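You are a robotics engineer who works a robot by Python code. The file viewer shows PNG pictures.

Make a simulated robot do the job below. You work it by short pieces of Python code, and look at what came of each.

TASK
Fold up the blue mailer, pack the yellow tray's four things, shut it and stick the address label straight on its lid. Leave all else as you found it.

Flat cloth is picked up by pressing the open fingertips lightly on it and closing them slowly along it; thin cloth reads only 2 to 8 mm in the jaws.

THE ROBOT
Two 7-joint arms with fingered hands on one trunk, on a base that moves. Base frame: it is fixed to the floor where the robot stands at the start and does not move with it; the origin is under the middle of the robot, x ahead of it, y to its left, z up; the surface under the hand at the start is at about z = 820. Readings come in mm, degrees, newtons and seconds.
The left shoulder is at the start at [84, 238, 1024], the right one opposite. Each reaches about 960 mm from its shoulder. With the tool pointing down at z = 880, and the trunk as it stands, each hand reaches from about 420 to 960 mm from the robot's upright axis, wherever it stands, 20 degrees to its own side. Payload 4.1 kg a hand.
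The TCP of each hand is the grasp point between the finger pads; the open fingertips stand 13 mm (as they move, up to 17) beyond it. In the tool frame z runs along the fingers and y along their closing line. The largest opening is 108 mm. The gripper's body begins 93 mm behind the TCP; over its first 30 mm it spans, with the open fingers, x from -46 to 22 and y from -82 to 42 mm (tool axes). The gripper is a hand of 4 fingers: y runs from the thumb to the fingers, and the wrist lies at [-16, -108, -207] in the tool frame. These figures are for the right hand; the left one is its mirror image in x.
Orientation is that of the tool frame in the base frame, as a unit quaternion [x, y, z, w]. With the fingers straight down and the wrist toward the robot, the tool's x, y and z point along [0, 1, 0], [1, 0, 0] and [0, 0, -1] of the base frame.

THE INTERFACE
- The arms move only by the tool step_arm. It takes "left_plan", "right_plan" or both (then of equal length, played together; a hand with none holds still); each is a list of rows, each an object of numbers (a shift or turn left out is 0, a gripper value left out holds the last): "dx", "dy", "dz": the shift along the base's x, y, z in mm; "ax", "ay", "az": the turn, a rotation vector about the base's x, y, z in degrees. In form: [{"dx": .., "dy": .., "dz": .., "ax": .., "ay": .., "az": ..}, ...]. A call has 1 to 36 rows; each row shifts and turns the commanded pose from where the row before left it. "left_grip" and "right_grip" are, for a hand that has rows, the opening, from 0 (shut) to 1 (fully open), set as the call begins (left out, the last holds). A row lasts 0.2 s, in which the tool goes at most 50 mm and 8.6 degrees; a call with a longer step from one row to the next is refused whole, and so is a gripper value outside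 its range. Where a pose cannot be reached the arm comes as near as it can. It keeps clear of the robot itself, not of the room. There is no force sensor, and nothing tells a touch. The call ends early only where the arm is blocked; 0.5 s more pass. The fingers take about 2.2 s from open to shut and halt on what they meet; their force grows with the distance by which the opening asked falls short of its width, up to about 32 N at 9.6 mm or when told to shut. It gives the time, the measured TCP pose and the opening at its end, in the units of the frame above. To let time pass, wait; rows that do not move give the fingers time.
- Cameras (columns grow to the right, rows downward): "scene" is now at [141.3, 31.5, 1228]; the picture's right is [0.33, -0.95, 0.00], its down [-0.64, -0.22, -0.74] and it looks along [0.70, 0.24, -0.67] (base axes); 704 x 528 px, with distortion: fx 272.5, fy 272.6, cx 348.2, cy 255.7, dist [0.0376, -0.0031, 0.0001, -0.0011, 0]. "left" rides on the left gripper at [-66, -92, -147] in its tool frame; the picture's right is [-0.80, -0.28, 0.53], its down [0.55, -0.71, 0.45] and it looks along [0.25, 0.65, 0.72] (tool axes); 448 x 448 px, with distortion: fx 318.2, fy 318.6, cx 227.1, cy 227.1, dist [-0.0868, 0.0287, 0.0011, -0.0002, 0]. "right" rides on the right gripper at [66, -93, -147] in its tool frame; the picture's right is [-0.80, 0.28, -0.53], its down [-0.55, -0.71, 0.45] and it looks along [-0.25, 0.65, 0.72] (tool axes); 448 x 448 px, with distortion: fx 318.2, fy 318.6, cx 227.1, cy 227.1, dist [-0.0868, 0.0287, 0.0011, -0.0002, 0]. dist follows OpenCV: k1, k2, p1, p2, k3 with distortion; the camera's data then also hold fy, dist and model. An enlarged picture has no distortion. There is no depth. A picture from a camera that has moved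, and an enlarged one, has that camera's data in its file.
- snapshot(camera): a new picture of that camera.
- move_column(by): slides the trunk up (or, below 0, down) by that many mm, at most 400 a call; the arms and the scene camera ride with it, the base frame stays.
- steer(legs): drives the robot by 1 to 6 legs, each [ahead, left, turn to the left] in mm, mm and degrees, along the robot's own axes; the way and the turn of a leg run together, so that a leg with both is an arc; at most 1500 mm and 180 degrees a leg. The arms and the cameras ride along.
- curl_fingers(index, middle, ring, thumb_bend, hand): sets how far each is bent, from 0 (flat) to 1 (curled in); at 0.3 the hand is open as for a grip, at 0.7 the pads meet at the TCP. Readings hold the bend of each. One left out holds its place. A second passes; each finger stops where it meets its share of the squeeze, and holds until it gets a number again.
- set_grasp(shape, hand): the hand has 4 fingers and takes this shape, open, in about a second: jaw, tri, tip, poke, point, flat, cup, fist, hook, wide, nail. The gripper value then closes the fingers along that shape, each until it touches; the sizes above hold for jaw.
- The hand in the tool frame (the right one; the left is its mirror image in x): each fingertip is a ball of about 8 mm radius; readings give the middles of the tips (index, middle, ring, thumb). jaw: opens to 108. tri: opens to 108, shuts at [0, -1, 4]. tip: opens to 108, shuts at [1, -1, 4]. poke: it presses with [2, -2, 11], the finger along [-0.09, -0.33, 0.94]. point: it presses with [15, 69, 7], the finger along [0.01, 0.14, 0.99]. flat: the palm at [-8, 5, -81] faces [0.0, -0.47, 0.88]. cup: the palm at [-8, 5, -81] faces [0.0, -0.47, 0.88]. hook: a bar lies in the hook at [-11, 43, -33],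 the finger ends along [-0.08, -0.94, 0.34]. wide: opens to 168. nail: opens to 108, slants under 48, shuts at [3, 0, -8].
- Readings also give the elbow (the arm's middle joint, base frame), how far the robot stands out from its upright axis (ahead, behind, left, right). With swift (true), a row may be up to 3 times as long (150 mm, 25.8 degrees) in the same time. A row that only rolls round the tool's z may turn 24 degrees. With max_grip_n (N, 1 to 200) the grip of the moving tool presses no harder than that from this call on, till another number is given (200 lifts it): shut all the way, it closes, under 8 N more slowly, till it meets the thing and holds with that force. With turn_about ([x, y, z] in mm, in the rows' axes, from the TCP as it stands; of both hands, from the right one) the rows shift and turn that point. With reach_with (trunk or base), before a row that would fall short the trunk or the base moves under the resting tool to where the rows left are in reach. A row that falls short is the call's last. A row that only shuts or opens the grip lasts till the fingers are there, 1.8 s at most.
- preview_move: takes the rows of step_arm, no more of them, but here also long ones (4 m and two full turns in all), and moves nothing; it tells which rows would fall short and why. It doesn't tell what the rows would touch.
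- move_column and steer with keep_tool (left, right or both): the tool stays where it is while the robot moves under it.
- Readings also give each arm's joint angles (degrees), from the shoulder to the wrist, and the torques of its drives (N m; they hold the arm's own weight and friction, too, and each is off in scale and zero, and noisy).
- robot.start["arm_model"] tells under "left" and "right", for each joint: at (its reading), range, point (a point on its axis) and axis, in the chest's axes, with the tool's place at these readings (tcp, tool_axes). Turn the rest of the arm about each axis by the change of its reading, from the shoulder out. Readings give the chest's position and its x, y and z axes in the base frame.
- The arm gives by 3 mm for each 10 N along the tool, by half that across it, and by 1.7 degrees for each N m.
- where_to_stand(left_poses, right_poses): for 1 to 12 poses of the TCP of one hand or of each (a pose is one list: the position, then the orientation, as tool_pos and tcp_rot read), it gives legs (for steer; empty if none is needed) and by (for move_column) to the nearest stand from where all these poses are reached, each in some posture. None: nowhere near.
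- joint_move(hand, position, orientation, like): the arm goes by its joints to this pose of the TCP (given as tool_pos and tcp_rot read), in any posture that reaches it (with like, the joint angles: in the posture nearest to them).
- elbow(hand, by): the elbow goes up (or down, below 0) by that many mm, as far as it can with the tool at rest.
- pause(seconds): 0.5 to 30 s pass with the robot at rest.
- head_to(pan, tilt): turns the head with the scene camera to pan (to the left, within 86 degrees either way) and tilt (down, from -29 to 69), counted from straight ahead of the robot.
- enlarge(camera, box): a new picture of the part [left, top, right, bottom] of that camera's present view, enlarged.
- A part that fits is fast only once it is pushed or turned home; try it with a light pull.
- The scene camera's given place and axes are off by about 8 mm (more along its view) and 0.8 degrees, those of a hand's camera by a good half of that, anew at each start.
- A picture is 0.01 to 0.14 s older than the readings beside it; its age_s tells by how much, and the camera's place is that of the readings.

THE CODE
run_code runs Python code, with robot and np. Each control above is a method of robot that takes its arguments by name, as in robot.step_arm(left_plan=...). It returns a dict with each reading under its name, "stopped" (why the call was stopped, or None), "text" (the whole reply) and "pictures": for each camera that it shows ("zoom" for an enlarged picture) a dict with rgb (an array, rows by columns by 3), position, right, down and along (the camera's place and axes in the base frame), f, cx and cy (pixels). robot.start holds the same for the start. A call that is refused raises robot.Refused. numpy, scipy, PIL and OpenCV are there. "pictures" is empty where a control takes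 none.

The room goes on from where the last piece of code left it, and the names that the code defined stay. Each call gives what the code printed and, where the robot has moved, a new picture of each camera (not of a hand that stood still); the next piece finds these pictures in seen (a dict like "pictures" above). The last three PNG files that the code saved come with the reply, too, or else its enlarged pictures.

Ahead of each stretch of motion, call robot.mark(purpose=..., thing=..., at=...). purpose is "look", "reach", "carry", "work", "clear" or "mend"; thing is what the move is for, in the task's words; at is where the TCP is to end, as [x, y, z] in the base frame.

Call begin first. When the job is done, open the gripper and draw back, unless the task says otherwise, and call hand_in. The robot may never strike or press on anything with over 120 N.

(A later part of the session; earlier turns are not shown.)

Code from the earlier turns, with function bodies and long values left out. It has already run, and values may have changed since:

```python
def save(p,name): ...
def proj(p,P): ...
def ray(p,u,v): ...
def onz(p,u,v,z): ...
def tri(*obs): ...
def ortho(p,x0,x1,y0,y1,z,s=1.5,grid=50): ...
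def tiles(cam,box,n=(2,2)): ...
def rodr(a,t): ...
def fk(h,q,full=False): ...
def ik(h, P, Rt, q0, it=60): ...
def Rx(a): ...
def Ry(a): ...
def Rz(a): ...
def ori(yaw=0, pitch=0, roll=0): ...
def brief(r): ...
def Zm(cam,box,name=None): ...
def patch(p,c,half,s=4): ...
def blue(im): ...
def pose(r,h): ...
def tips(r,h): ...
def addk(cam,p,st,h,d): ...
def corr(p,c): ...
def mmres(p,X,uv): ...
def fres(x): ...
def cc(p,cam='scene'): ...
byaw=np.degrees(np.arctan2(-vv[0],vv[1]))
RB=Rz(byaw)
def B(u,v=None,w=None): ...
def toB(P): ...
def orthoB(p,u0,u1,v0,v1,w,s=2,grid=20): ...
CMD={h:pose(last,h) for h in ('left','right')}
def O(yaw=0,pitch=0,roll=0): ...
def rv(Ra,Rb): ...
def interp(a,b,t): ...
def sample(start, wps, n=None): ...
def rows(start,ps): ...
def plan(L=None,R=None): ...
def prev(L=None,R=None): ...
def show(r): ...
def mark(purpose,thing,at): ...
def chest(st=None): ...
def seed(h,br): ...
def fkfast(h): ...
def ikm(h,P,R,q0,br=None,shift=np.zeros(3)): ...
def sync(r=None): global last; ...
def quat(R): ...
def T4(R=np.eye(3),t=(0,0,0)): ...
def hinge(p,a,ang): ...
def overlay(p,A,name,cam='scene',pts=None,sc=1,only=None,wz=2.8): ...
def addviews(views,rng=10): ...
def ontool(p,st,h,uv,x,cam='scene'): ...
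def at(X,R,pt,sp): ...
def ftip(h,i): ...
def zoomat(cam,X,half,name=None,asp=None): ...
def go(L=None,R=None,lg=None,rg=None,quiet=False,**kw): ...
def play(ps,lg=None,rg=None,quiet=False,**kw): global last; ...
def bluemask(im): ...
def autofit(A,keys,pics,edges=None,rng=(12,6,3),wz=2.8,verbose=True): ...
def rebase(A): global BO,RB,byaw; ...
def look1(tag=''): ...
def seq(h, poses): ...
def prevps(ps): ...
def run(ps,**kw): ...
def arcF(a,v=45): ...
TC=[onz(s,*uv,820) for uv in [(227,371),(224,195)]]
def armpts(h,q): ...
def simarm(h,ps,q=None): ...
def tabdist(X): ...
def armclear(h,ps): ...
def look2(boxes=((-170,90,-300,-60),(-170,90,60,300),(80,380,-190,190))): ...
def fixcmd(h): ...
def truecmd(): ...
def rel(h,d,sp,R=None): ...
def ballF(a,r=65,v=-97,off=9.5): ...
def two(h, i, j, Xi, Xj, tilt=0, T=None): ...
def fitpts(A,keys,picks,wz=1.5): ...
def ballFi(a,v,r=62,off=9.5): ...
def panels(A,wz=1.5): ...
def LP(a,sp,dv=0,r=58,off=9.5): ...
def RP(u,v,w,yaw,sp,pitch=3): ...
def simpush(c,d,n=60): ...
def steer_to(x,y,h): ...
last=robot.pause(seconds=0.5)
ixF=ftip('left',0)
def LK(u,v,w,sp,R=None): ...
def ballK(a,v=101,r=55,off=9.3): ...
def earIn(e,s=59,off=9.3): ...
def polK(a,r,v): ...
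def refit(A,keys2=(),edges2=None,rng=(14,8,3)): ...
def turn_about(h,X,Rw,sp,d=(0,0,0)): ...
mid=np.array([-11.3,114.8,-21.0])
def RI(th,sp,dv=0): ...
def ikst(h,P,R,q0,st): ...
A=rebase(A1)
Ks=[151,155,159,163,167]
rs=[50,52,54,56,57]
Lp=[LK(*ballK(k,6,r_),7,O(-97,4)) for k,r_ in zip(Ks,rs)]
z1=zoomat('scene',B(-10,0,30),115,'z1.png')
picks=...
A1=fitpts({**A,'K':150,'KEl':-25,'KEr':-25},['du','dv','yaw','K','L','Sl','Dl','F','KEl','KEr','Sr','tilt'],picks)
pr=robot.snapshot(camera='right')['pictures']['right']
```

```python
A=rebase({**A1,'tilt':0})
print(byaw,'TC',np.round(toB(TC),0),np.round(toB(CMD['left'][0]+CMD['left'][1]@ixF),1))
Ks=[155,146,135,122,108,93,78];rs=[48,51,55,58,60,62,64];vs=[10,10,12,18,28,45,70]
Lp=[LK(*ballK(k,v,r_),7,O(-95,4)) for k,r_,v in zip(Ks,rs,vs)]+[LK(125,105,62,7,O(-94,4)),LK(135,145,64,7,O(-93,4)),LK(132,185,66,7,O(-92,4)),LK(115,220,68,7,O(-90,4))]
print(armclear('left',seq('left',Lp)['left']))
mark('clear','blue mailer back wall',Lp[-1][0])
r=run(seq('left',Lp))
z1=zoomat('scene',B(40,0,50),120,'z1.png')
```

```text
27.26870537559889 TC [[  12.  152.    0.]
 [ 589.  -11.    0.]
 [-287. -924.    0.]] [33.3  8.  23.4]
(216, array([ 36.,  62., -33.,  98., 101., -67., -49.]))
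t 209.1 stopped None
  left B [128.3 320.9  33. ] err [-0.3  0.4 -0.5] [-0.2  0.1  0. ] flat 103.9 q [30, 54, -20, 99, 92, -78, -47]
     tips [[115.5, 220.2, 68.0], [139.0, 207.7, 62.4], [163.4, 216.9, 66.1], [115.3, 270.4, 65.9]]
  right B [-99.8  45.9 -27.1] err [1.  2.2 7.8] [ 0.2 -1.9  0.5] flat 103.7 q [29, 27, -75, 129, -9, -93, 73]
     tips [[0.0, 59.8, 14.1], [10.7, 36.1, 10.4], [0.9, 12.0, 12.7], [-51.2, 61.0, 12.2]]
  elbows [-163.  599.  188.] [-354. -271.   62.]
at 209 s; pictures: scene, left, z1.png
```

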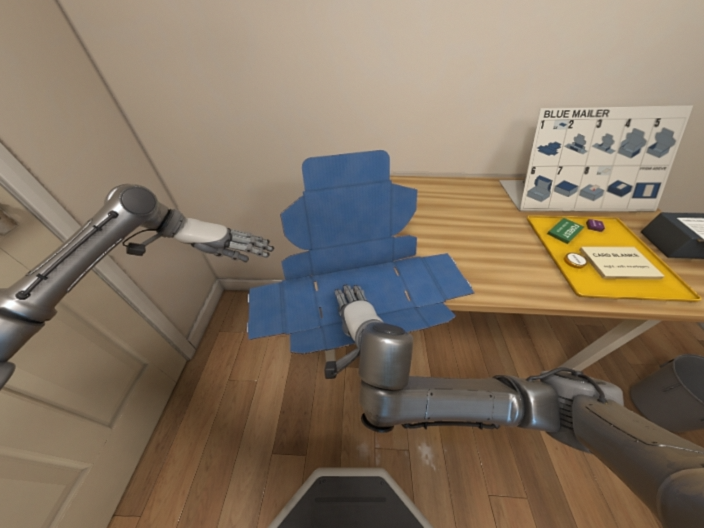

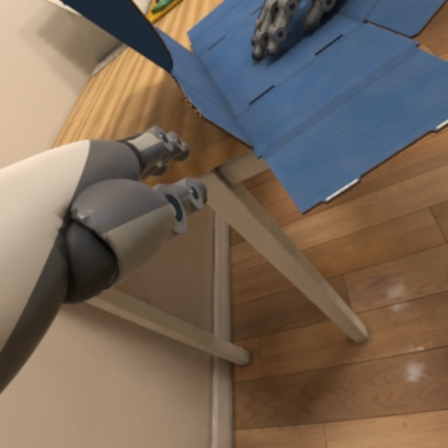

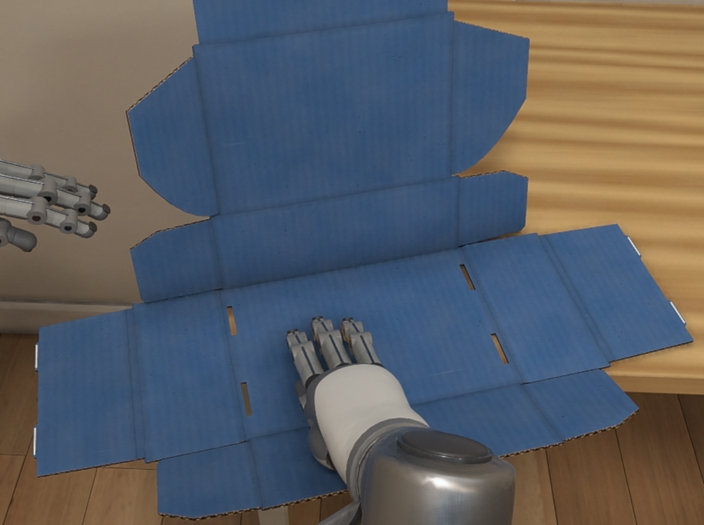

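```python
picks=[(z1,'scene','Ir',2,(617,224)),(z1,'scene','Ir',1,(693,340)),(z1,'scene','Il',2,(39,329)),(z1,'scene','Il',1,(35,474)),(z1,'scene','Sr',1,(610,365)),(z1,'scene','Sl',1,(144,460)),
(z1,'scene','Dl',5,(126,110)),(z1,'scene','Dr',5,(529,40)),(z1,'scene','FEr',3,(638,409)),(z1,'scene','KEr',3,(527,177)),(z1,'scene','U',0,(449,13)),(z1,'scene','U',7,(198,45)),(z1,'scene','KEl',3,(130,250)),(z1,'scene','KEr',5,(458,177)),(z1,'scene','KEl',5,(209,218)),(z1,'scene','floor',3,(220,290)),(z1,'scene','floor',2,(463,248))]
picks[-2]=(z1,'scene','floor',2,(220,290));picks[-1]=(z1,'scene','floor',1,(463,248))
A1=fitpts({**A,'K':70,'KEl':5,'KEr':0,'tilt':1},['du','dv','yaw','K','L','Sl','Dl','F','KEl','KEr','Sr','tilt'],picks)
overlay(z1,A1,'o1.png');overlay(seen['left'],A1,'l.png','left',pts=tips(last,'left'),sc=1.5)
```

```text
{'du': 0.6, 'dv': 0.1, 'yaw': -0.2, 'K': 71.8, 'L': 3.1, 'Sl': -0.6, 'Dl': 31.4, 'F': 21.9, 'KEl': 5.5, 'KEr': -7.0, 'Sr': 1.0, 'tilt': 0.5} [-0.4 -0.1  0.4 -0.1  0.1 -1.5  0.6  1.  -0.5  0.2  0.5  0.7 -0.1  0.1  0.6 -0.4  0.2  0.  -0.4  0.5 -0.5  0.1  2.1 -0.7 -0.1  0.  -0.4  0.8  1.7
 -0.8 -1.4  0.2 -2.7  0.4]
at 209 s; pictures: o1.png, l.png
```

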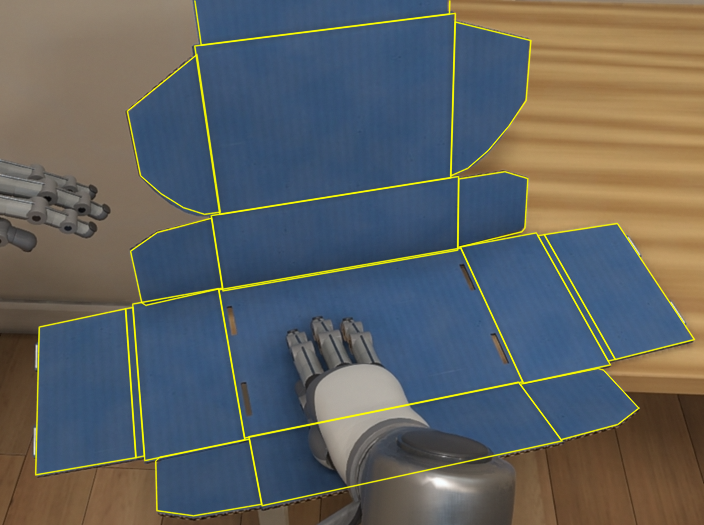

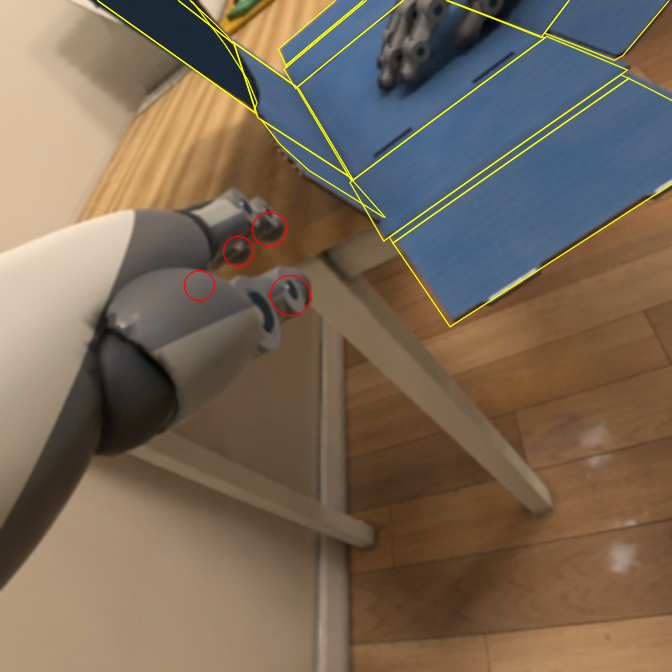

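```python
A=rebase({**A1,'tilt':0,'Sl':0,'Sr':0})
X0=toB(CMD['right'][0]+CMD['right'][1]@mid);print(X0.round(1),np.round(RB.T@CMD['right'][1],2))
Rw=[RP(X0[0]+3,X0[1]-1,1.5,0,4,6),RP(X0[0]+48,X0[1]-13,1.5,-6,10,6)]
mark('carry','blue mailer (back onto the table)',Rw[-1][0])
r=go(None,Rw)
z1=zoomat('scene',B(60,0,50),120,'z1.png')
A1=autofit(A,['du','dv','yaw'],[('scene',z1)],edges={'Ir':[0,1,2]},rng=(12,6,3));overlay(z1,A1,'o1.png')
```

```text
[10.6 33.  -2. ] [[-0.01  0.99  0.1 ]
 [ 1.    0.01  0.  ]
 [ 0.    0.1  -0.99]]
t 211.2 stopped None
  left B [126.5 321.1  32.9] err [-0.5  0.3 -0.6] [-0.2  0.2  0. ] flat 103.9 q [30, 54, -20, 99, 92, -78, -47]
     tips [[114.1, 220.3, 67.9], [137.6, 207.9, 62.2], [162.0, 217.2, 65.9], [113.7, 270.5, 65.8]]
  right B [-50.3  44.  -26.5] err [1.3 1.  4.9] [-0.2 -1.7  0.2] flat 103.7 q [33, 23, -72, 121, -6, -95, 76]
     tips [[50.7, 46.4, 14.2], [57.9, 20.8, 6.7], [46.0, -1.2, 13.1], [-0.1, 53.5, 12.6]]
  elbows [-165.  598.  188.] [-324. -254.   69.]
{'du': 0.1, 'dv': -8.1, 'yaw': -3.3} n 10 med 0.07
at 211 s; pictures: scene, right, z1.png, o1.png
```

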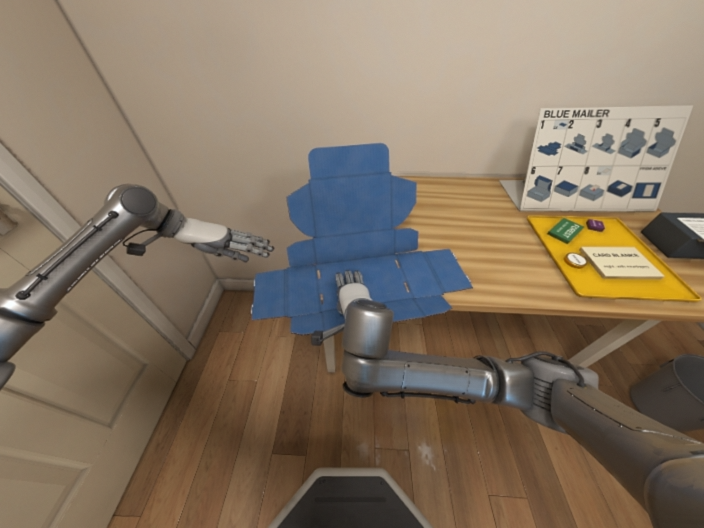

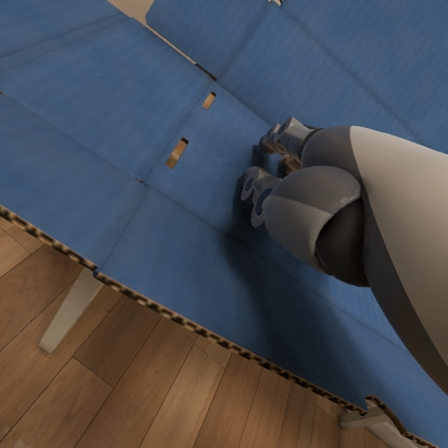

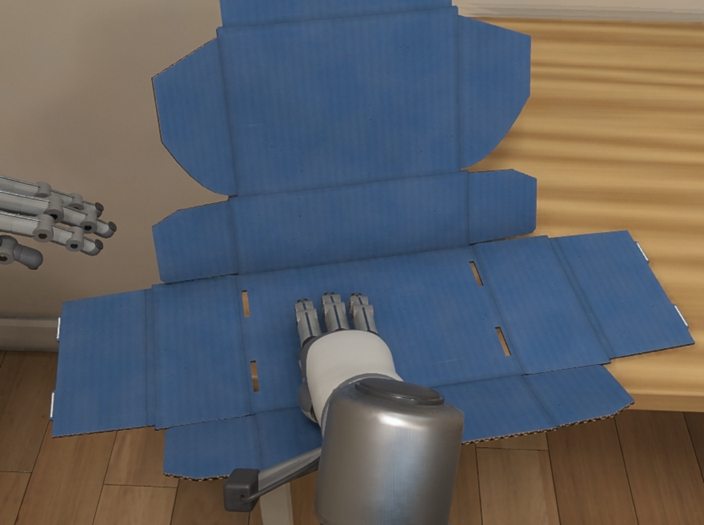

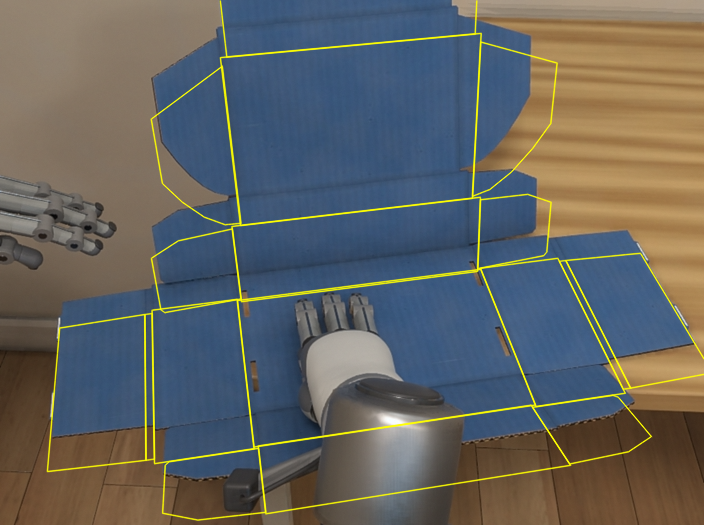

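```python
def flatfit(z,pts,keys=('du','dv','yaw'),A_=None):
    return fitpts(A_ or A,list(keys),[(z,'scene',n,i,uv) for (n,i),uv in pts.items()])
A1=flatfit(z1,{('Ir',2):(627,231),('Ir',1):(695,342),('Il',2):(63,302),('Il',1):(52,436),('Sr',1):(611,361),('Sl',1):(155,429),('FEr',3):(634,403),('KEr',3):(536,179)},('du','dv','yaw','F','K'))
A=rebase(A1);print(byaw,'TC',np.round(toB(TC),0),np.round(toB(tips(last,'right')),1))
```

```text
{'du': 31.8, 'dv': -11.1, 'yaw': -3.1, 'F': 20.7, 'K': 66.1} [-0.3 -0.7 -0.3  0.8 -0.1 -0.1  0.   0.4 -0.7  1.   0.4 -0.1  0.4  0.1  0.6 -1.5]
23.945497815650523 TC [[ -30.  161.    0.]
 [ 556.   32.    0.]
 [-266. -930.    0.]] [[ 15.7  58.4  14.2]
 [ 24.4  33.3   6.7]
 [ 13.7  10.7  13.1]
 [-35.4  62.8  12.6]]
at 211 s; pictures: none, as the robot has not moved
```

```python
rgL=np.array([35.0,106.2,-25.4])
def LR(X,yaw,pitch,sp): return at(B(X),O(yaw,pitch),rgL,sp)
Rw=[rel('right',(0,0,22),14),(B(-55,15,35),O(25,4),26),(B(-5,-25,50),O(62,2),26),(B(24,-43,48),O(90,0),22)]
Lw=[LR((40,240,80),-88,8,40),LR((-100,200,72),-78,16,40),LR((-185,90,40),-66,26,40),LR((-180,-10,8),-60,30,35)]
print(prev(Lw,Rw)); ps=plan(Lw,Rw)
for h in ps: print(h,armclear(h,ps[h]))
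```

```text
(14, 'every row is in reach\nleft fingertips at the last pose, as now bent (base frame): [[104.0, 532.0, 827.0], [129.0, 543.0, 828.0], [135.0, 569.0, 828.0], [67.0, 557.0, 805.0]]\nright fingertips at the last pose, as now bent (base frame): [[281.0, 711.0, 895.0], [300.0, 729.0, 887.0], [324.0, 731.0, 894.0], [299.0, 664.0, 900.0]]')
left (316, array([  8.,  39., -78., 124., -39., -37.,  62.]))
right (211, array([ 65.,  44., -64.,  95., 102., -62., -45.]))
at 211 s; pictures: scene
```

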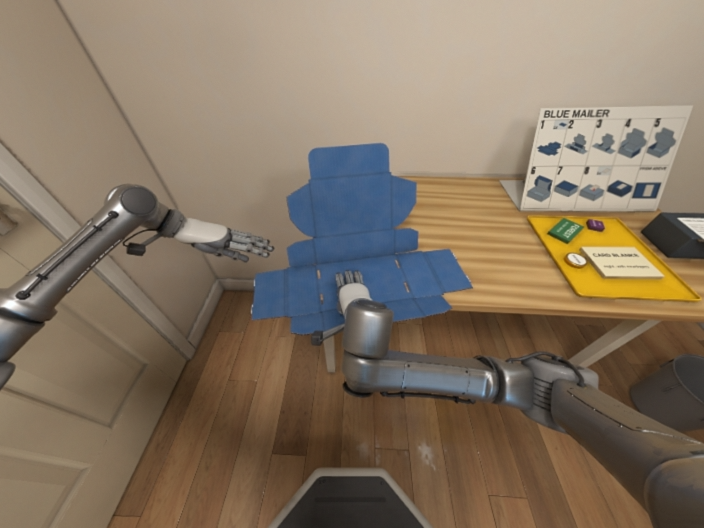

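```python
def LF(a,r,v,yaw,pitch,sp): return at(ballF(a,r,v),O(yaw,pitch),rgL,sp)
for yw,pt in [(-60,30),(-72,24),(-65,18)]:
    Lw=[LR((40,240,80),-88,8,40),LR((-100,200,72),-80,14,40),LR((-185,90,40),yw-3,pt-3,40),LR((-180,-10,8),yw,pt,35),LF(10,62,-30,yw,pt,20),LF(50,62,-30,yw,pt-4,15),LF(90,62,-30,yw-2,pt-10,15),LF(150,60,-30,-72,8,15)]
    ps=plan(Lw,None);o=simarm('left',ps['left'])
    print(yw,pt);print(np.array([q for q,_ in o]).round()[::3], armclear('left',ps['left'])[0])
```

```text
-60 30
[[ 25.  58. -19. 106.  95. -74. -46.]
 [  7.  64. -15. 128.  92. -60. -37.]
 [ -9.  56. -16. 143.  69. -52. -23.]
 [  3.  64. -68. 139. -20. -25.  50.]
 [  8.  46. -78. 129. -39. -35.  63.]
 [ 12.  37. -77. 121. -35. -36.  62.]
 [ 20.  39. -79. 127. -25. -44.  59.]
 [ 31.  42. -82. 132. -12. -51.  60.]
 [ 46.  48. -86. 131.   3. -47.  60.]
 [ 58.  51. -90. 127.  23. -39.  51.]] 212
-72 24
[[ 25.  58. -19. 106.  95. -74. -46.]
 [  7.  64. -15. 128.  92. -60. -36.]
 [ -8.  56. -16. 143.  70. -55. -24.]
 [  8.  64. -67. 143.   5. -28.  27.]
 [ 22.  49. -85. 130. -21. -33.  55.]
 [ 29.  46. -85. 125. -16. -32.  57.]
 [ 40.  49. -90. 131.  -9. -39.  61.]
 [ 55.  52. -95. 132.   3. -37.  63.]
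 [ 61.  52. -96. 128.  14. -36.  59.]] 212
-65 18
[[  25.   58.  -19.  106.   95.  -74.  -46.]
 [   7.   64.  -15.  128.   92.  -60.  -36.]
 [  -8.   56.  -18.  143.   66.  -55.  -19.]
 [  36.   68. -101.  143.  -26.  -39.   70.]
 [  39.   47. -104.  135.  -27.  -53.   76.]
 [  38.   44.  -95.  129.  -18.  -49.   69.]
 [  47.   45.  -96.  136.   -7.  -55.   69.]
 [  62.   49. -100.  136.    6.  -51.   72.]
 [  63.   51.  -98.  130.   13.  -42.   65.]] 212
at 211 s; pictures: none, as the robot has not moved
```

```python
Rw=[rel('right',(0,0,22),14),(B(-55,15,35),O(25,4),26),(B(-5,-25,48),O(62,2),26),(B(24,-43,42),O(90,0),22)]
mark('reach','blue mailer floor',B(24,-43,8))
r=go(None,Rw,quiet=True)
r=robot.set_grasp(shape='jaw',hand='right');last=r;show(r)
Lw=[LR((110,180,75),-90,8,40),LR((20,110,80),-90,14,40),LR((-90,50,75),-84,22,40),LR((-165,5,50),-76,26,35),LR((-178,-25,8),-70,28,25)]
ps=plan(Lw,None);o=simarm('left',ps['left']);print(np.array([q for q,_ in o]).round())
z1=zoomat('scene',B(0,0,50),120,'z1.png')
```

```text
t 215.9 stopped None
  left B [ 76.9 336.7  32.5] err [-0.   0.1 -1. ] [-0.2  0.3 -0.2] flat 103.9 q [30, 54, -20, 99, 92, -78, -47]
     tips [[69.7, 235.4, 67.5], [93.8, 224.2, 61.8], [117.7, 234.7, 65.4], [66.7, 285.5, 65.4]]
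  right B [ 24.1 -44.6  42.5] err [ 0.1 -1.6  0.5] [-0.  0. -0.] jaw 107.3 q [63, 44, -62, 96, 100, -63, -44]
     tips [[15.0, 18.5, 39.4], [34.1, 20.3, 39.2], [51.9, 24.8, 44.5], [30.8, -103.4, 39.1]]
[[ 33.  53. -23.  99.  94. -75. -47.]
 [ 32.  52. -25. 102.  95. -72. -45.]
 [ 29.  53. -26. 109.  93. -68. -41.]
 [ 27.  52. -27. 115.  91. -64. -38.]
 [ 24.  52. -29. 121.  87. -60. -33.]
 [ 20.  51. -30. 126.  80. -56. -28.]
 [ 16.  49. -31. 131.  72. -54. -23.]
 [ 11.  46. -33. 136.  64. -53. -18.]
 [  7.  42. -36. 138.  54. -52. -14.]
 [  4.  40. -42. 140.  42. -49.  -9.]
 [  4.  41. -51. 140.  28. -44.   1.]
 [  4.  40. -59. 138.  14. -39.  10.]
 [  3.  38. -63. 134.   5. -36.  16.]
 [  1.  35. -65. 130.  -2. -34.  19.]]
at 216 s; pictures: scene, right, z1.png
```

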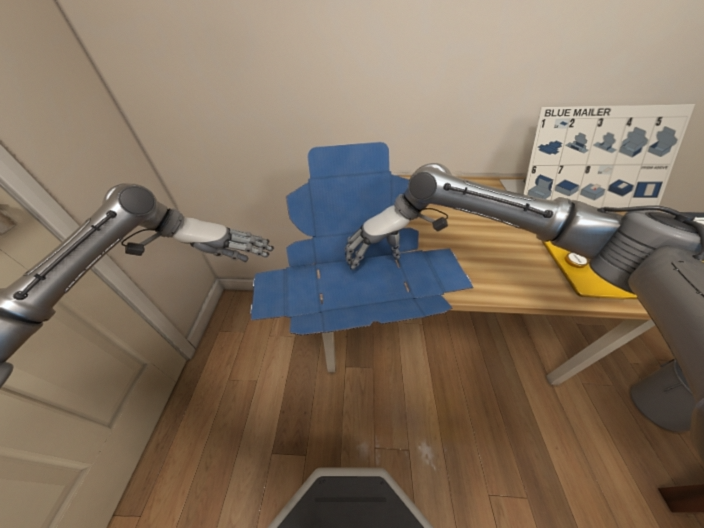

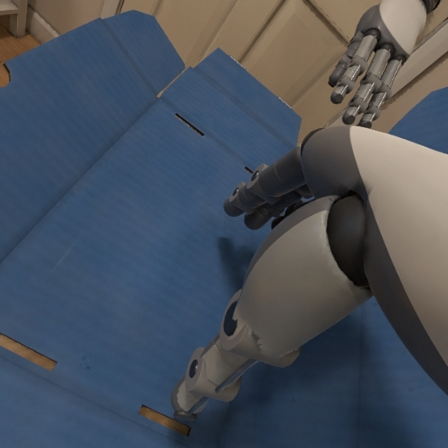

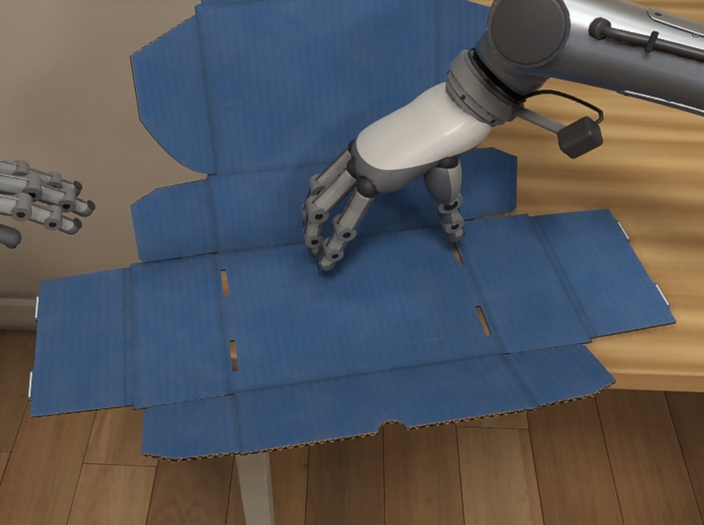

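```python
A1=flatfit(z1,{('Ir',2):(609,209),('Ir',1):(676,321),('Il',2):(41,281),('Il',1):(29,415),('Sr',1):(592,340),('Sl',1):(134,408),('FEr',3):(615,382),('FEl',3):(142,453),('KEl',3):(131,205),('Dl',5):(131,55),('U',7):(201,5)},('du','dv','yaw','F','K','KEl'))
A=rebase(A1)
Rw=[(B(24,-43,18),O(90,0),10),(B(24,-43,4),O(90,0),4)]
Lw=[LR((60,190,75),-90,8,40),LR((-10,115,80),-90,14,40),LR((-90,50,75),-84,22,40),LR((-165,5,50),-76,26,35),LR((-176,-25,6),-70,28,25)]
mark('reach','blue mailer front wall',Lw[-1][0])
r=go(Lw,Rw)
```

```text
{'du': 0.3, 'dv': -0.1, 'yaw': -0.1, 'F': 21.6, 'K': 62.7, 'KEl': 5.9} [-1.2 -0.3  0.1  0.7  0.5 -0.7  1.1  0.3 -0.8  1.   0.  -0.1  0.5 -0.5  0.   0.6 -0.2  0.  -0.8  0.1  0.8 -0.9]
t 219.8 stopped None
  left B [-235.7   40.6  -66.9] err [ 1.2  0.6 -0.6] [ 0.2  0.  -0.1] flat 103.9 q [-15, 17, -44, 133, 23, -49, -22]
     tips [[-221.2, -37.4, 5.5], [-194.4, -42.3, 5.4], [-174.9, -24.7, 5.2], [-236.8, 5.0, -16.5]]
  right B [ 25.  -42.2  14.1] err [ 1.   0.8 10.1] [ 1.7 -0.7  0. ] jaw 106.3 q [60, 42, -62, 93, 100, -61, -48]
     tips [[16.5, 19.1, 11.4], [33.1, 19.1, 11.7], [53.4, 20.0, 16.2], [32.9, -103.4, 10.4]]
  elbows [-536.  448.    1.] [-242. -350.  260.]
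at 220 s; pictures: scene, right, left
```

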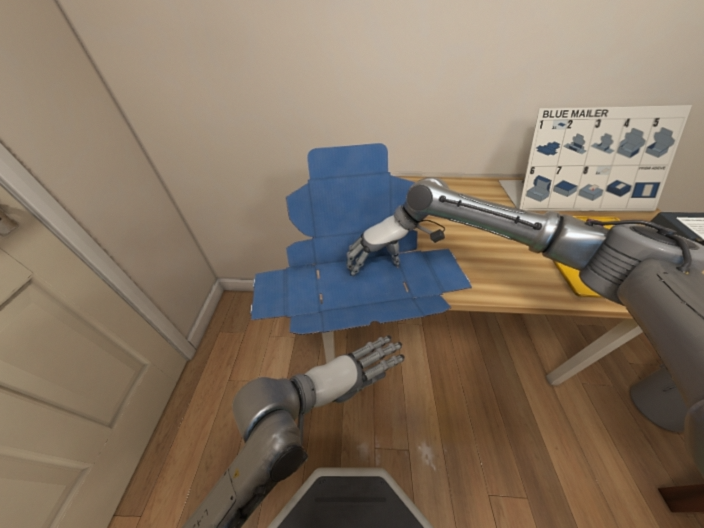

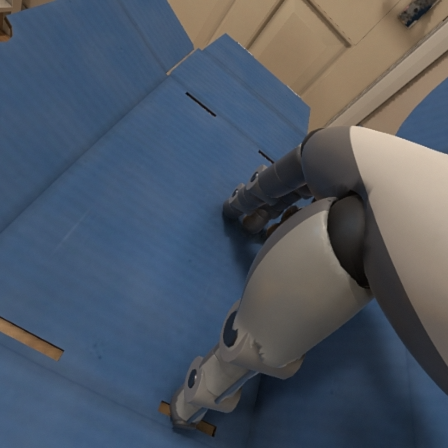

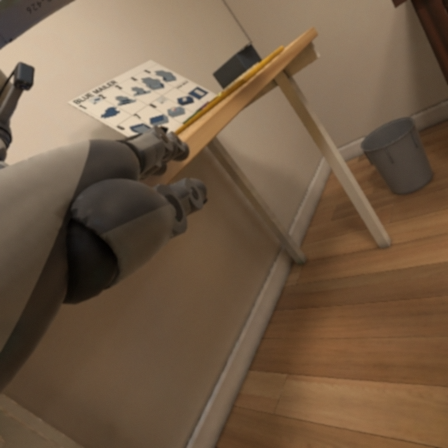

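```python
aa=[10,22,36,50,64,78,92,105,117,128,137,144]
Lp=[LR((-160,-28,3),-70,28,20)]+[LF(a,np.interp(a,[10,90,144],[62,63,59]),-30,np.interp(a,[10,144],[-70,-72]),np.interp(a,[10,50,144],[28,25,8]),10) for a in aa]
o=simarm('left',seq('left',Lp)['left']);print(np.array([q for q,_ in o]).round()[::3],armclear('left',seq('left',Lp)['left'])[0])
mark('work','blue mailer front wall',Lp[-1][0])
r=run(seq('left',Lp))
z1=zoomat('scene',B(-20,0,30),115,'z1.png')
```

```text
[[-11.  19. -45. 131.  24. -47. -19.]
 [ -2.  24. -48. 133.  21. -49.  -6.]
 [ 12.  31. -51. 135.  23. -57.  10.]
 [ 25.  36. -53. 133.  32. -61.  16.]
 [ 31.  38. -55. 129.  36. -62.  17.]] 218
t 222.9 stopped None
  left B [-98.9  55.9   5.8] err [0.2 0.1 1.9] [-0.5 -0.7 -0.6] flat 103.9 q [16, 17, -34, 129, 35, -83, -6]
     tips [[-82.4, -41.3, 48.4], [-56.0, -46.6, 44.0], [-36.4, -31.0, 49.6], [-97.4, 6.3, 42.4]]
  right B [ 25.  -42.2  14.1] err [ 1.   0.8 10.1] [ 1.5 -0.7  0.1] jaw 102.3 q [61, 42, -62, 93, 100, -61, -48]
     tips [[16.4, 19.1, 11.2], [35.5, 20.1, 11.7], [53.2, 20.0, 16.0], [32.0, -101.7, 10.6]]
  elbows [-315.  411.   16.] [-242. -350.  260.]
at 223 s; pictures: scene, right, left, z1.png
```

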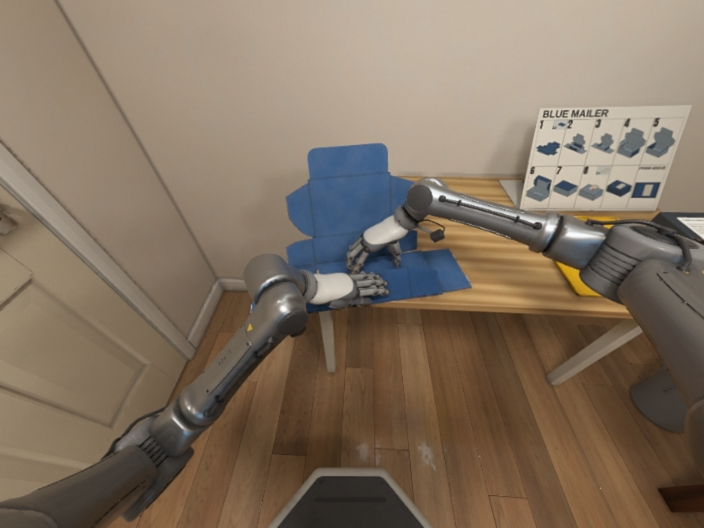

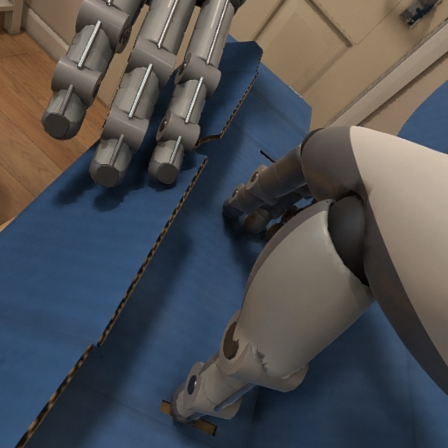

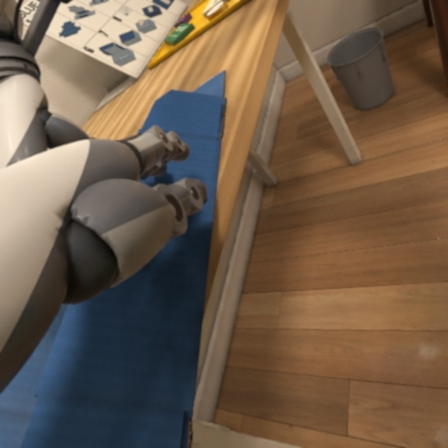

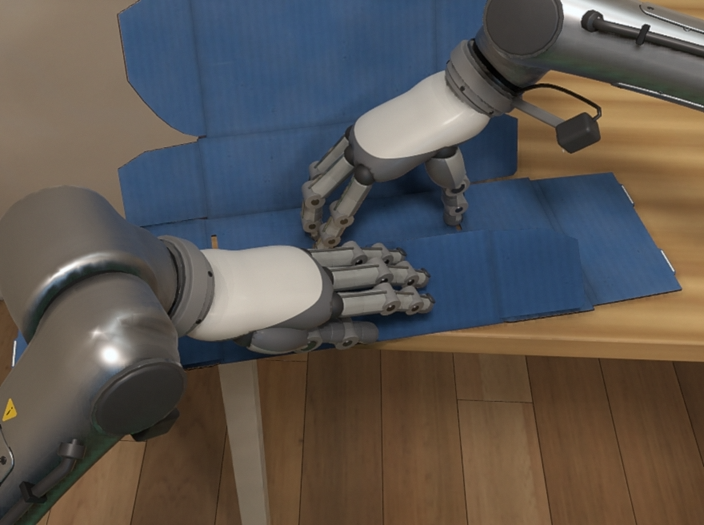

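```python
pr=seen['right']
A1=fitpts({**A,'F':138},['du','dv','yaw','F'],[(z1,'scene','Ir',2,(612,172)),(z1,'scene','Ir',1,(682,289)),(z1,'scene','Sr',2,(527,177)),(z1,'scene','KEl',3,(119,168)),(z1,'scene','FEr',3,(578,240)),(pr,'right','F',1,(98,347))])
overlay(pr,A1,'r.png','right',sc=1.5);overlay(z1,A1,'o1.png')
```

```text
{'du': 1.3, 'dv': 0.4, 'yaw': -0.2, 'F': 134.4} [-0.1  0.4 -0.3 -0.   1.3  0.3 -0.6 -0.2 -2.1 -2.1 -2.1  0.3]
at 223 s; pictures: r.png, o1.png
```

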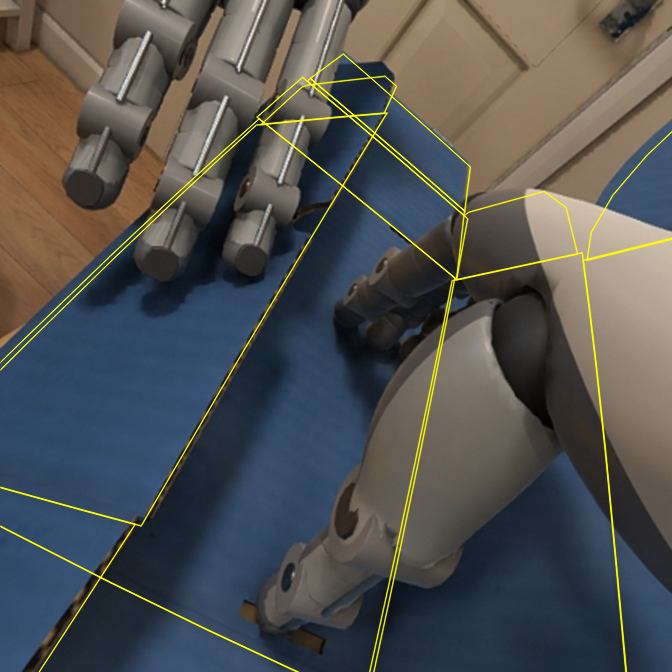

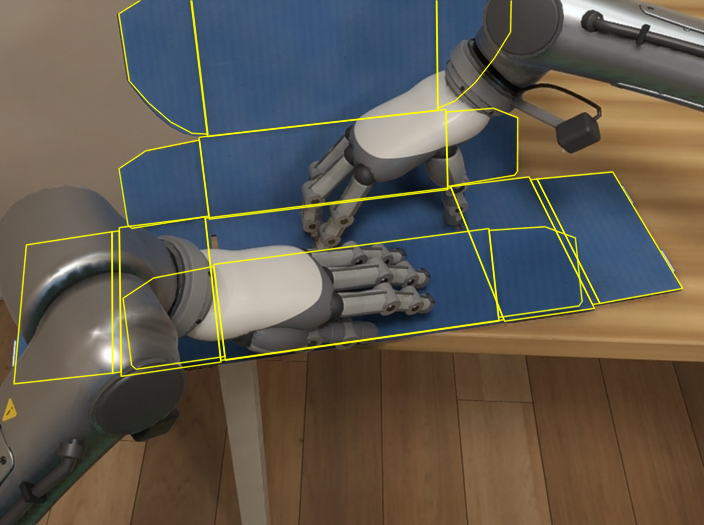

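```python
A=rebase(A1)
Lp=[LF(a,60,-30,-72,7,10) for a in (149,153,157,160)]
mark('work','blue mailer front wall',Lp[-1][0])
r=run(seq('left',Lp))
pr=robot.snapshot(camera='right')['pictures']['right'];save(pr,'r.png')
z1=zoomat('scene',B(-20,0,30),115,'z1.png')
```

```text
t 224.2 stopped None
  left B [-90.1  56.3  -2.2] err [-1.8 -0.2  5. ] [-1.8 -2.  -1.5] flat 103.9 q [16, 18, -34, 127, 36, -80, -9]
     tips [[-75.8, -40.8, 41.3], [-49.5, -46.6, 37.4], [-30.8, -32.6, 47.0], [-90.0, 6.9, 34.7]]
  right B [ 25.8 -44.3  12.8] err [ 3.  -1.   8.8] [ 1.5 -0.8 -0.1] jaw 100.1 q [61, 42, -62, 93, 99, -61, -48]
     tips [[17.3, 17.0, 9.9], [35.7, 18.7, 10.8], [54.1, 17.9, 14.7], [31.3, -102.3, 9.4]]
  elbows [-316.  415.   15.] [-245. -352.  259.]
at 225 s; pictures: scene, left, r.png, z1.png
```

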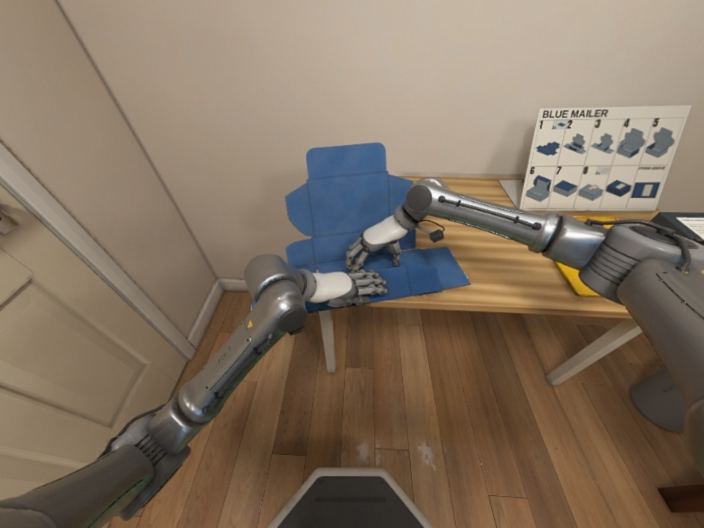

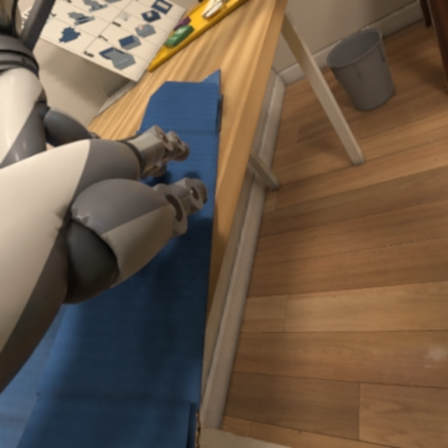

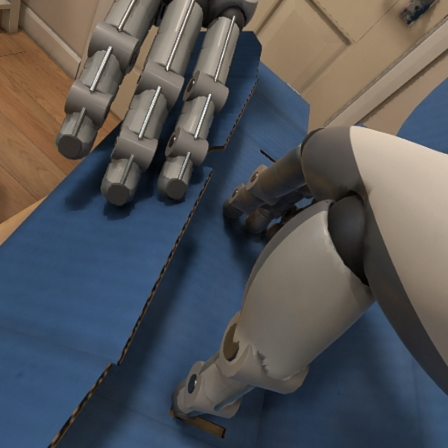

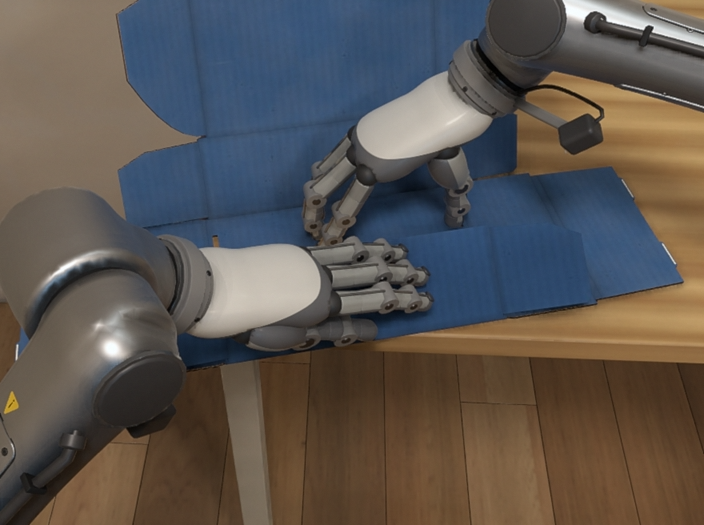

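```python
midL=np.array([10.6,115.1,-21.0]);ixL=np.array([-13.0,104.1,-27.0])
def LM(X,yaw,pitch,sp): return at(B(X),O(yaw,pitch),midL,sp)
def LI(X,yaw,pitch,sp): return at(B(X),O(yaw,pitch),ixL,sp)
Lw=[LF(140,58,-28,-72,8,10),LF(115,58,10,-74,10,26),LF(85,55,80,-78,10,34),LF(62,52,140,-82,10,30),LF(62,50,168,-84,10,20),LR((-78,170,46),-88,10,15),LR((-50,158,47),-93,10,15),LR((-32,136,48),-97,10,14),LM((-50,108,45),-100,10,12)]
ps=plan(Lw,None);o=simarm('left',ps['left']);print(np.array([q for q,_ in o]).round()[::3],armclear('left',ps['left'])[0])
mark('work','blue mailer front left ear',Lw[-1][0])
r=go(Lw,None)
z1=zoomat('scene',B(0,60,40),100,'z1.png')
```

```text
[[ 19.  21. -37. 127.  37. -79.  -2.]
 [ 17.  34. -39. 136.  42. -71.   1.]
 [  8.  49. -31. 141.  56. -63. -10.]
 [  0.  58. -21. 139.  73. -59. -26.]
 [  8.  58. -22. 132.  83. -61. -34.]
 [ 18.  57. -27. 123.  90. -64. -41.]
 [ 26.  55. -32. 117.  93. -65. -45.]] 212
t 229.4 stopped None
  left B [-40.6 219.3   4.3] err [ 0.8  1.4 -0. ] [-0.3  0.   0. ] flat 103.9 q [20, 40, -17, 116, 85, -84, -45]
     tips [[-70.0, 126.5, 49.7], [-48.5, 111.7, 43.2], [-23.0, 116.2, 48.7], [-61.6, 175.5, 42.4]]
  right B [ 25.  -42.1  14. ] err [ 2.2  1.2 10. ] [ 1.7 -0.6 -0.2] jaw 100.2 q [60, 42, -62, 93, 99, -61, -48]
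     tips [[16.6, 19.2, 11.4], [35.4, 18.4, 12.3], [53.5, 20.0, 16.1], [30.4, -100.1, 10.3]]
  elbows [-272.  548.   96.] [-243. -351.  259.]
at 230 s; pictures: scene, left, z1.png
```

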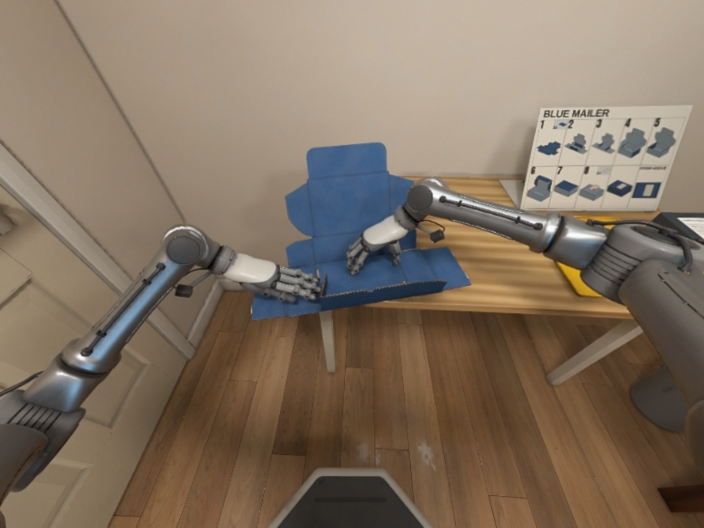

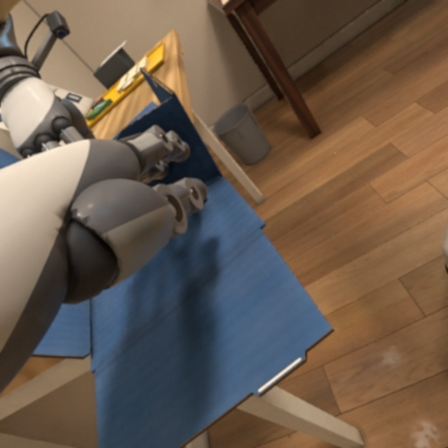

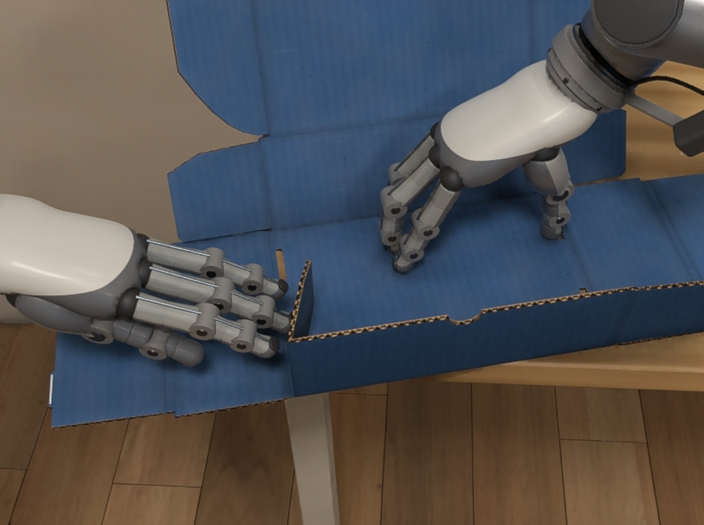

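```python
Lw=[LM((-48,94,45),-103,10,12),LM((-45,150,48),-97,10,25),LM((-15,200,50),-92,10,32),LM((70,212,46),-88,10,38),LI((120,205,38),-86,10,30),LI((120,168,37),-85,10,22),
LI((88,170,41),-85,10,15),LI((60,158,45),-84,10,15),LI((38,136,47),-82,10,14),LI((28,113,47),-79,10,12),LI((30,100,47),-77,10,12)]
ps=plan(Lw,None);o=simarm('left',ps['left']);print(np.array([q for q,_ in o]).round()[::4],armclear('left',ps['left'])[0])
mark('work','blue mailer back left ear',Lw[-1][0])
r=go(Lw,None)
z1=zoomat('scene',B(0,60,40),100,'z1.png')
```

```text
[[ 24.  44. -23. 114.  88. -78. -46.]
 [ 19.  58. -22. 115.  97. -68. -49.]
 [ 33.  52. -27.  89.  98. -70. -56.]
 [ 36.  49. -30.  90.  94. -66. -51.]
 [ 30.  53. -31. 104.  89. -61. -39.]
 [ 28.  52. -35. 114.  78. -55. -24.]] 262
t 235.5 stopped None
  left B [ 21.9 198.1   2.3] err [ 1.2 -0.2 -0. ] [-0.1  0.1  0. ] flat 103.9 q [21, 35, -18, 114, 67, -75, -27]
     tips [[31.5, 99.9, 46.7], [57.6, 95.2, 44.2], [78.5, 110.0, 46.4], [19.7, 149.5, 40.3]]
  right B [ 25.  -42.3  13.9] err [2.1 1.1 9.9] [ 1.6 -0.8 -0.2] jaw 100.3 q [60, 42, -62, 93, 99, -61, -48]
     tips [[16.6, 19.0, 11.1], [35.8, 19.9, 11.2], [53.4, 19.9, 15.9], [30.3, -100.3, 10.4]]
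  elbows [-271.  521.   80.] [-243. -351.  259.]
at 236 s; pictures: scene, left, z1.png
```

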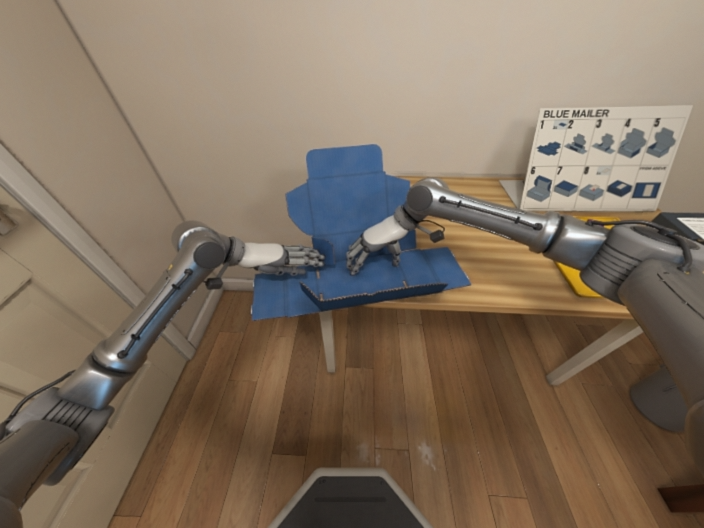

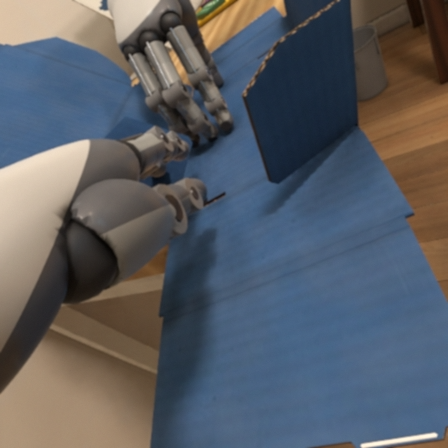

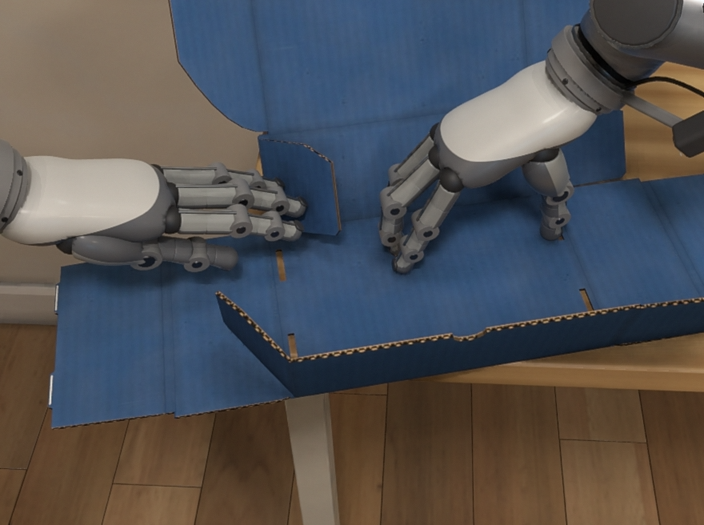

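```python
pl=seen['left']
picks=[(z1,'scene','Il',2,(62,266)),(z1,'scene','Il',1,(52,426)),(z1,'scene','Sl',1,(176,415)),(z1,'scene','F',2,(294,360)),(z1,'scene','F',3,(293,397)),(z1,'scene','FEl',3,(217,293)),(z1,'scene','K',2,(261,134)),(z1,'scene','KEl',3,(333,163)),(z1,'scene','Dl',5,(165,-10))][:-1]
A1=fitpts({**A,'F':75,'FEl':58,'KEl':135},['du','dv','yaw','F','FEl','K','KEl'],picks)
overlay(z1,A1,'o1.png');overlay(pl,A1,'l.png','left',sc=1.5)
A=rebase(A1);print(byaw,'TC',np.round(toB(TC),0))
```

```text
{'du': 1.6, 'dv': -0.6, 'yaw': 0.9, 'F': 73.1, 'FEl': 54.5, 'K': 57.3, 'KEl': 132.7} [ 0.5 -0.5 -0.   0.3 -0.   0.7 -1.6  0.5  1.9 -1.2 -0.5 -0.6 -0.3  1.  -0.1 -0.2]
24.637309778344378 TC [[ -31.  162.    0.]
 [ 553.   26.    0.]
 [-281. -927.    0.]]
at 236 s; pictures: o1.png, l.png
```

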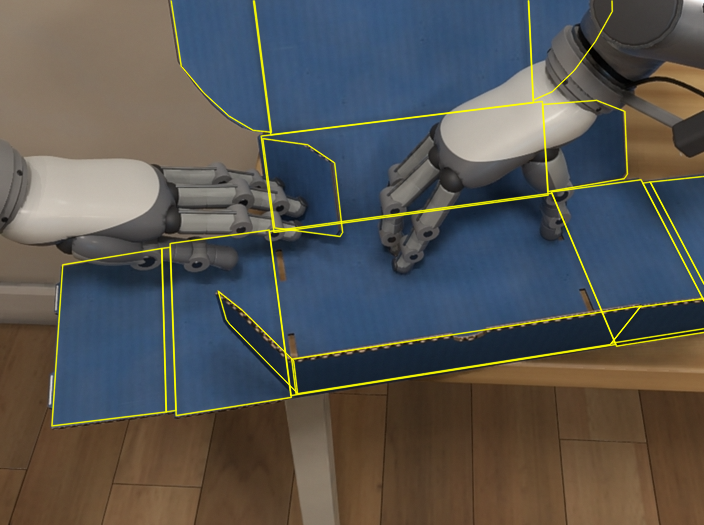

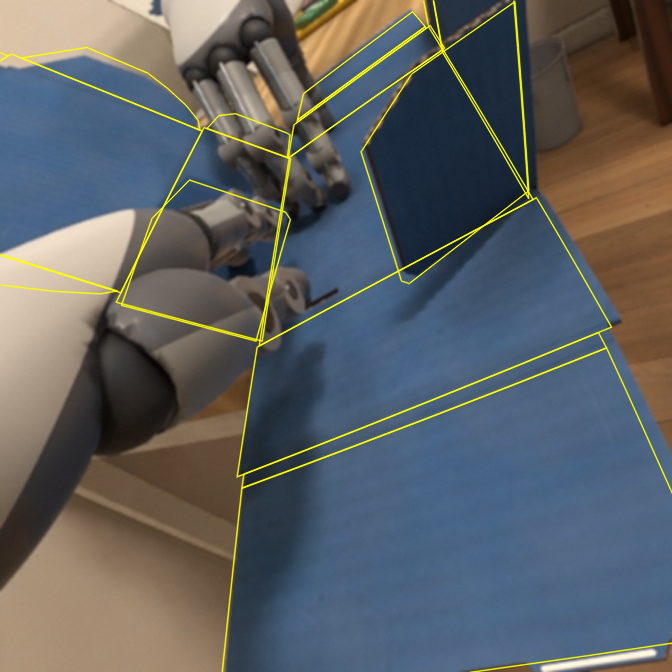

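```python
def ballS(a,r,u=0,s=1,off=9.5):
    a=np.radians(a);return (u,s*(116+r*np.cos(a)+off*np.sin(a)),1.5+r*np.sin(a)-off*np.cos(a))
Lw=[LI((22,150,50),-80,12,25),LM((15,220,50),-86,22,40),LM((0,292,32),-90,32,36),LM((0,296,-10),-90,38,25),LM((0,275,-22),-90,40,20),LM(ballS(-4,135),-90,40,20)]
mark('reach','blue mailer left side wall',Lw[-1][0])
arc=[LM(ballS(a,r_),-90,p,s) for a,r_,p,s in [(8,128,40,16),(22,105,36,18),(38,80,30,18),(55,66,22,16),(75,62,15,14),(95,62,10,12),(108,62,8,10),(116,62,8,8)]]
ps=plan(Lw+arc,None);o=simarm('left',ps['left']);print(np.array([q for q,_ in o]).round()[::3],armclear('left',ps['left'])[0])
r=go(Lw,None,quiet=True)
mark('work','blue mailer left side wall',arc[-1][0])
r=go(arc,None)
z1=zoomat('scene',B(0,60,50),100,'z1.png')
pr=robot.snapshot(camera='right')['pictures']['right'];save(pr,'r.png')
```

```text
[[ 20.  40. -18. 114.  72. -71. -30.]
 [ 10.  49.  -8. 106. 101. -69. -58.]
 [  9.  44.  -1.  84. 115. -82. -84.]
 [ 10.  37.  -1.  77. 114. -83. -89.]
 [  9.  37.  -1.  87. 112. -80. -81.]
 [ 11.  41.  -7. 101. 104. -72. -66.]
 [ 17.  48. -18. 112.  92. -68. -47.]
 [ 25.  52. -27. 117.  86. -66. -34.]] 280
t 242.4 stopped None
  left B [-10.2 209.4  24.2] err [ 0.4  1.  -0.4] [-0.2 -0.1  0.3] flat 103.9 q [22, 39, -17, 118, 77, -81, -33]
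     tips [[-22.6, 110.1, 65.3], [2.3, 101.5, 58.8], [25.4, 109.6, 65.1], [-23.1, 161.2, 60.5]]
  right B [ 22.7 -41.6  14.1] err [ 2.1  1.5 10.1] [ 1.6 -0.8 -0.2] jaw 100.6 q [60, 42, -62, 93, 99, -61, -48]
     tips [[15.3, 19.9, 11.3], [34.4, 19.7, 11.7], [52.1, 20.1, 16.1], [27.1, -99.7, 10.6]]
  elbows [-253.  541.   99.] [-250. -346.  259.]
at 243 s; pictures: scene, left, z1.png, r.png
```

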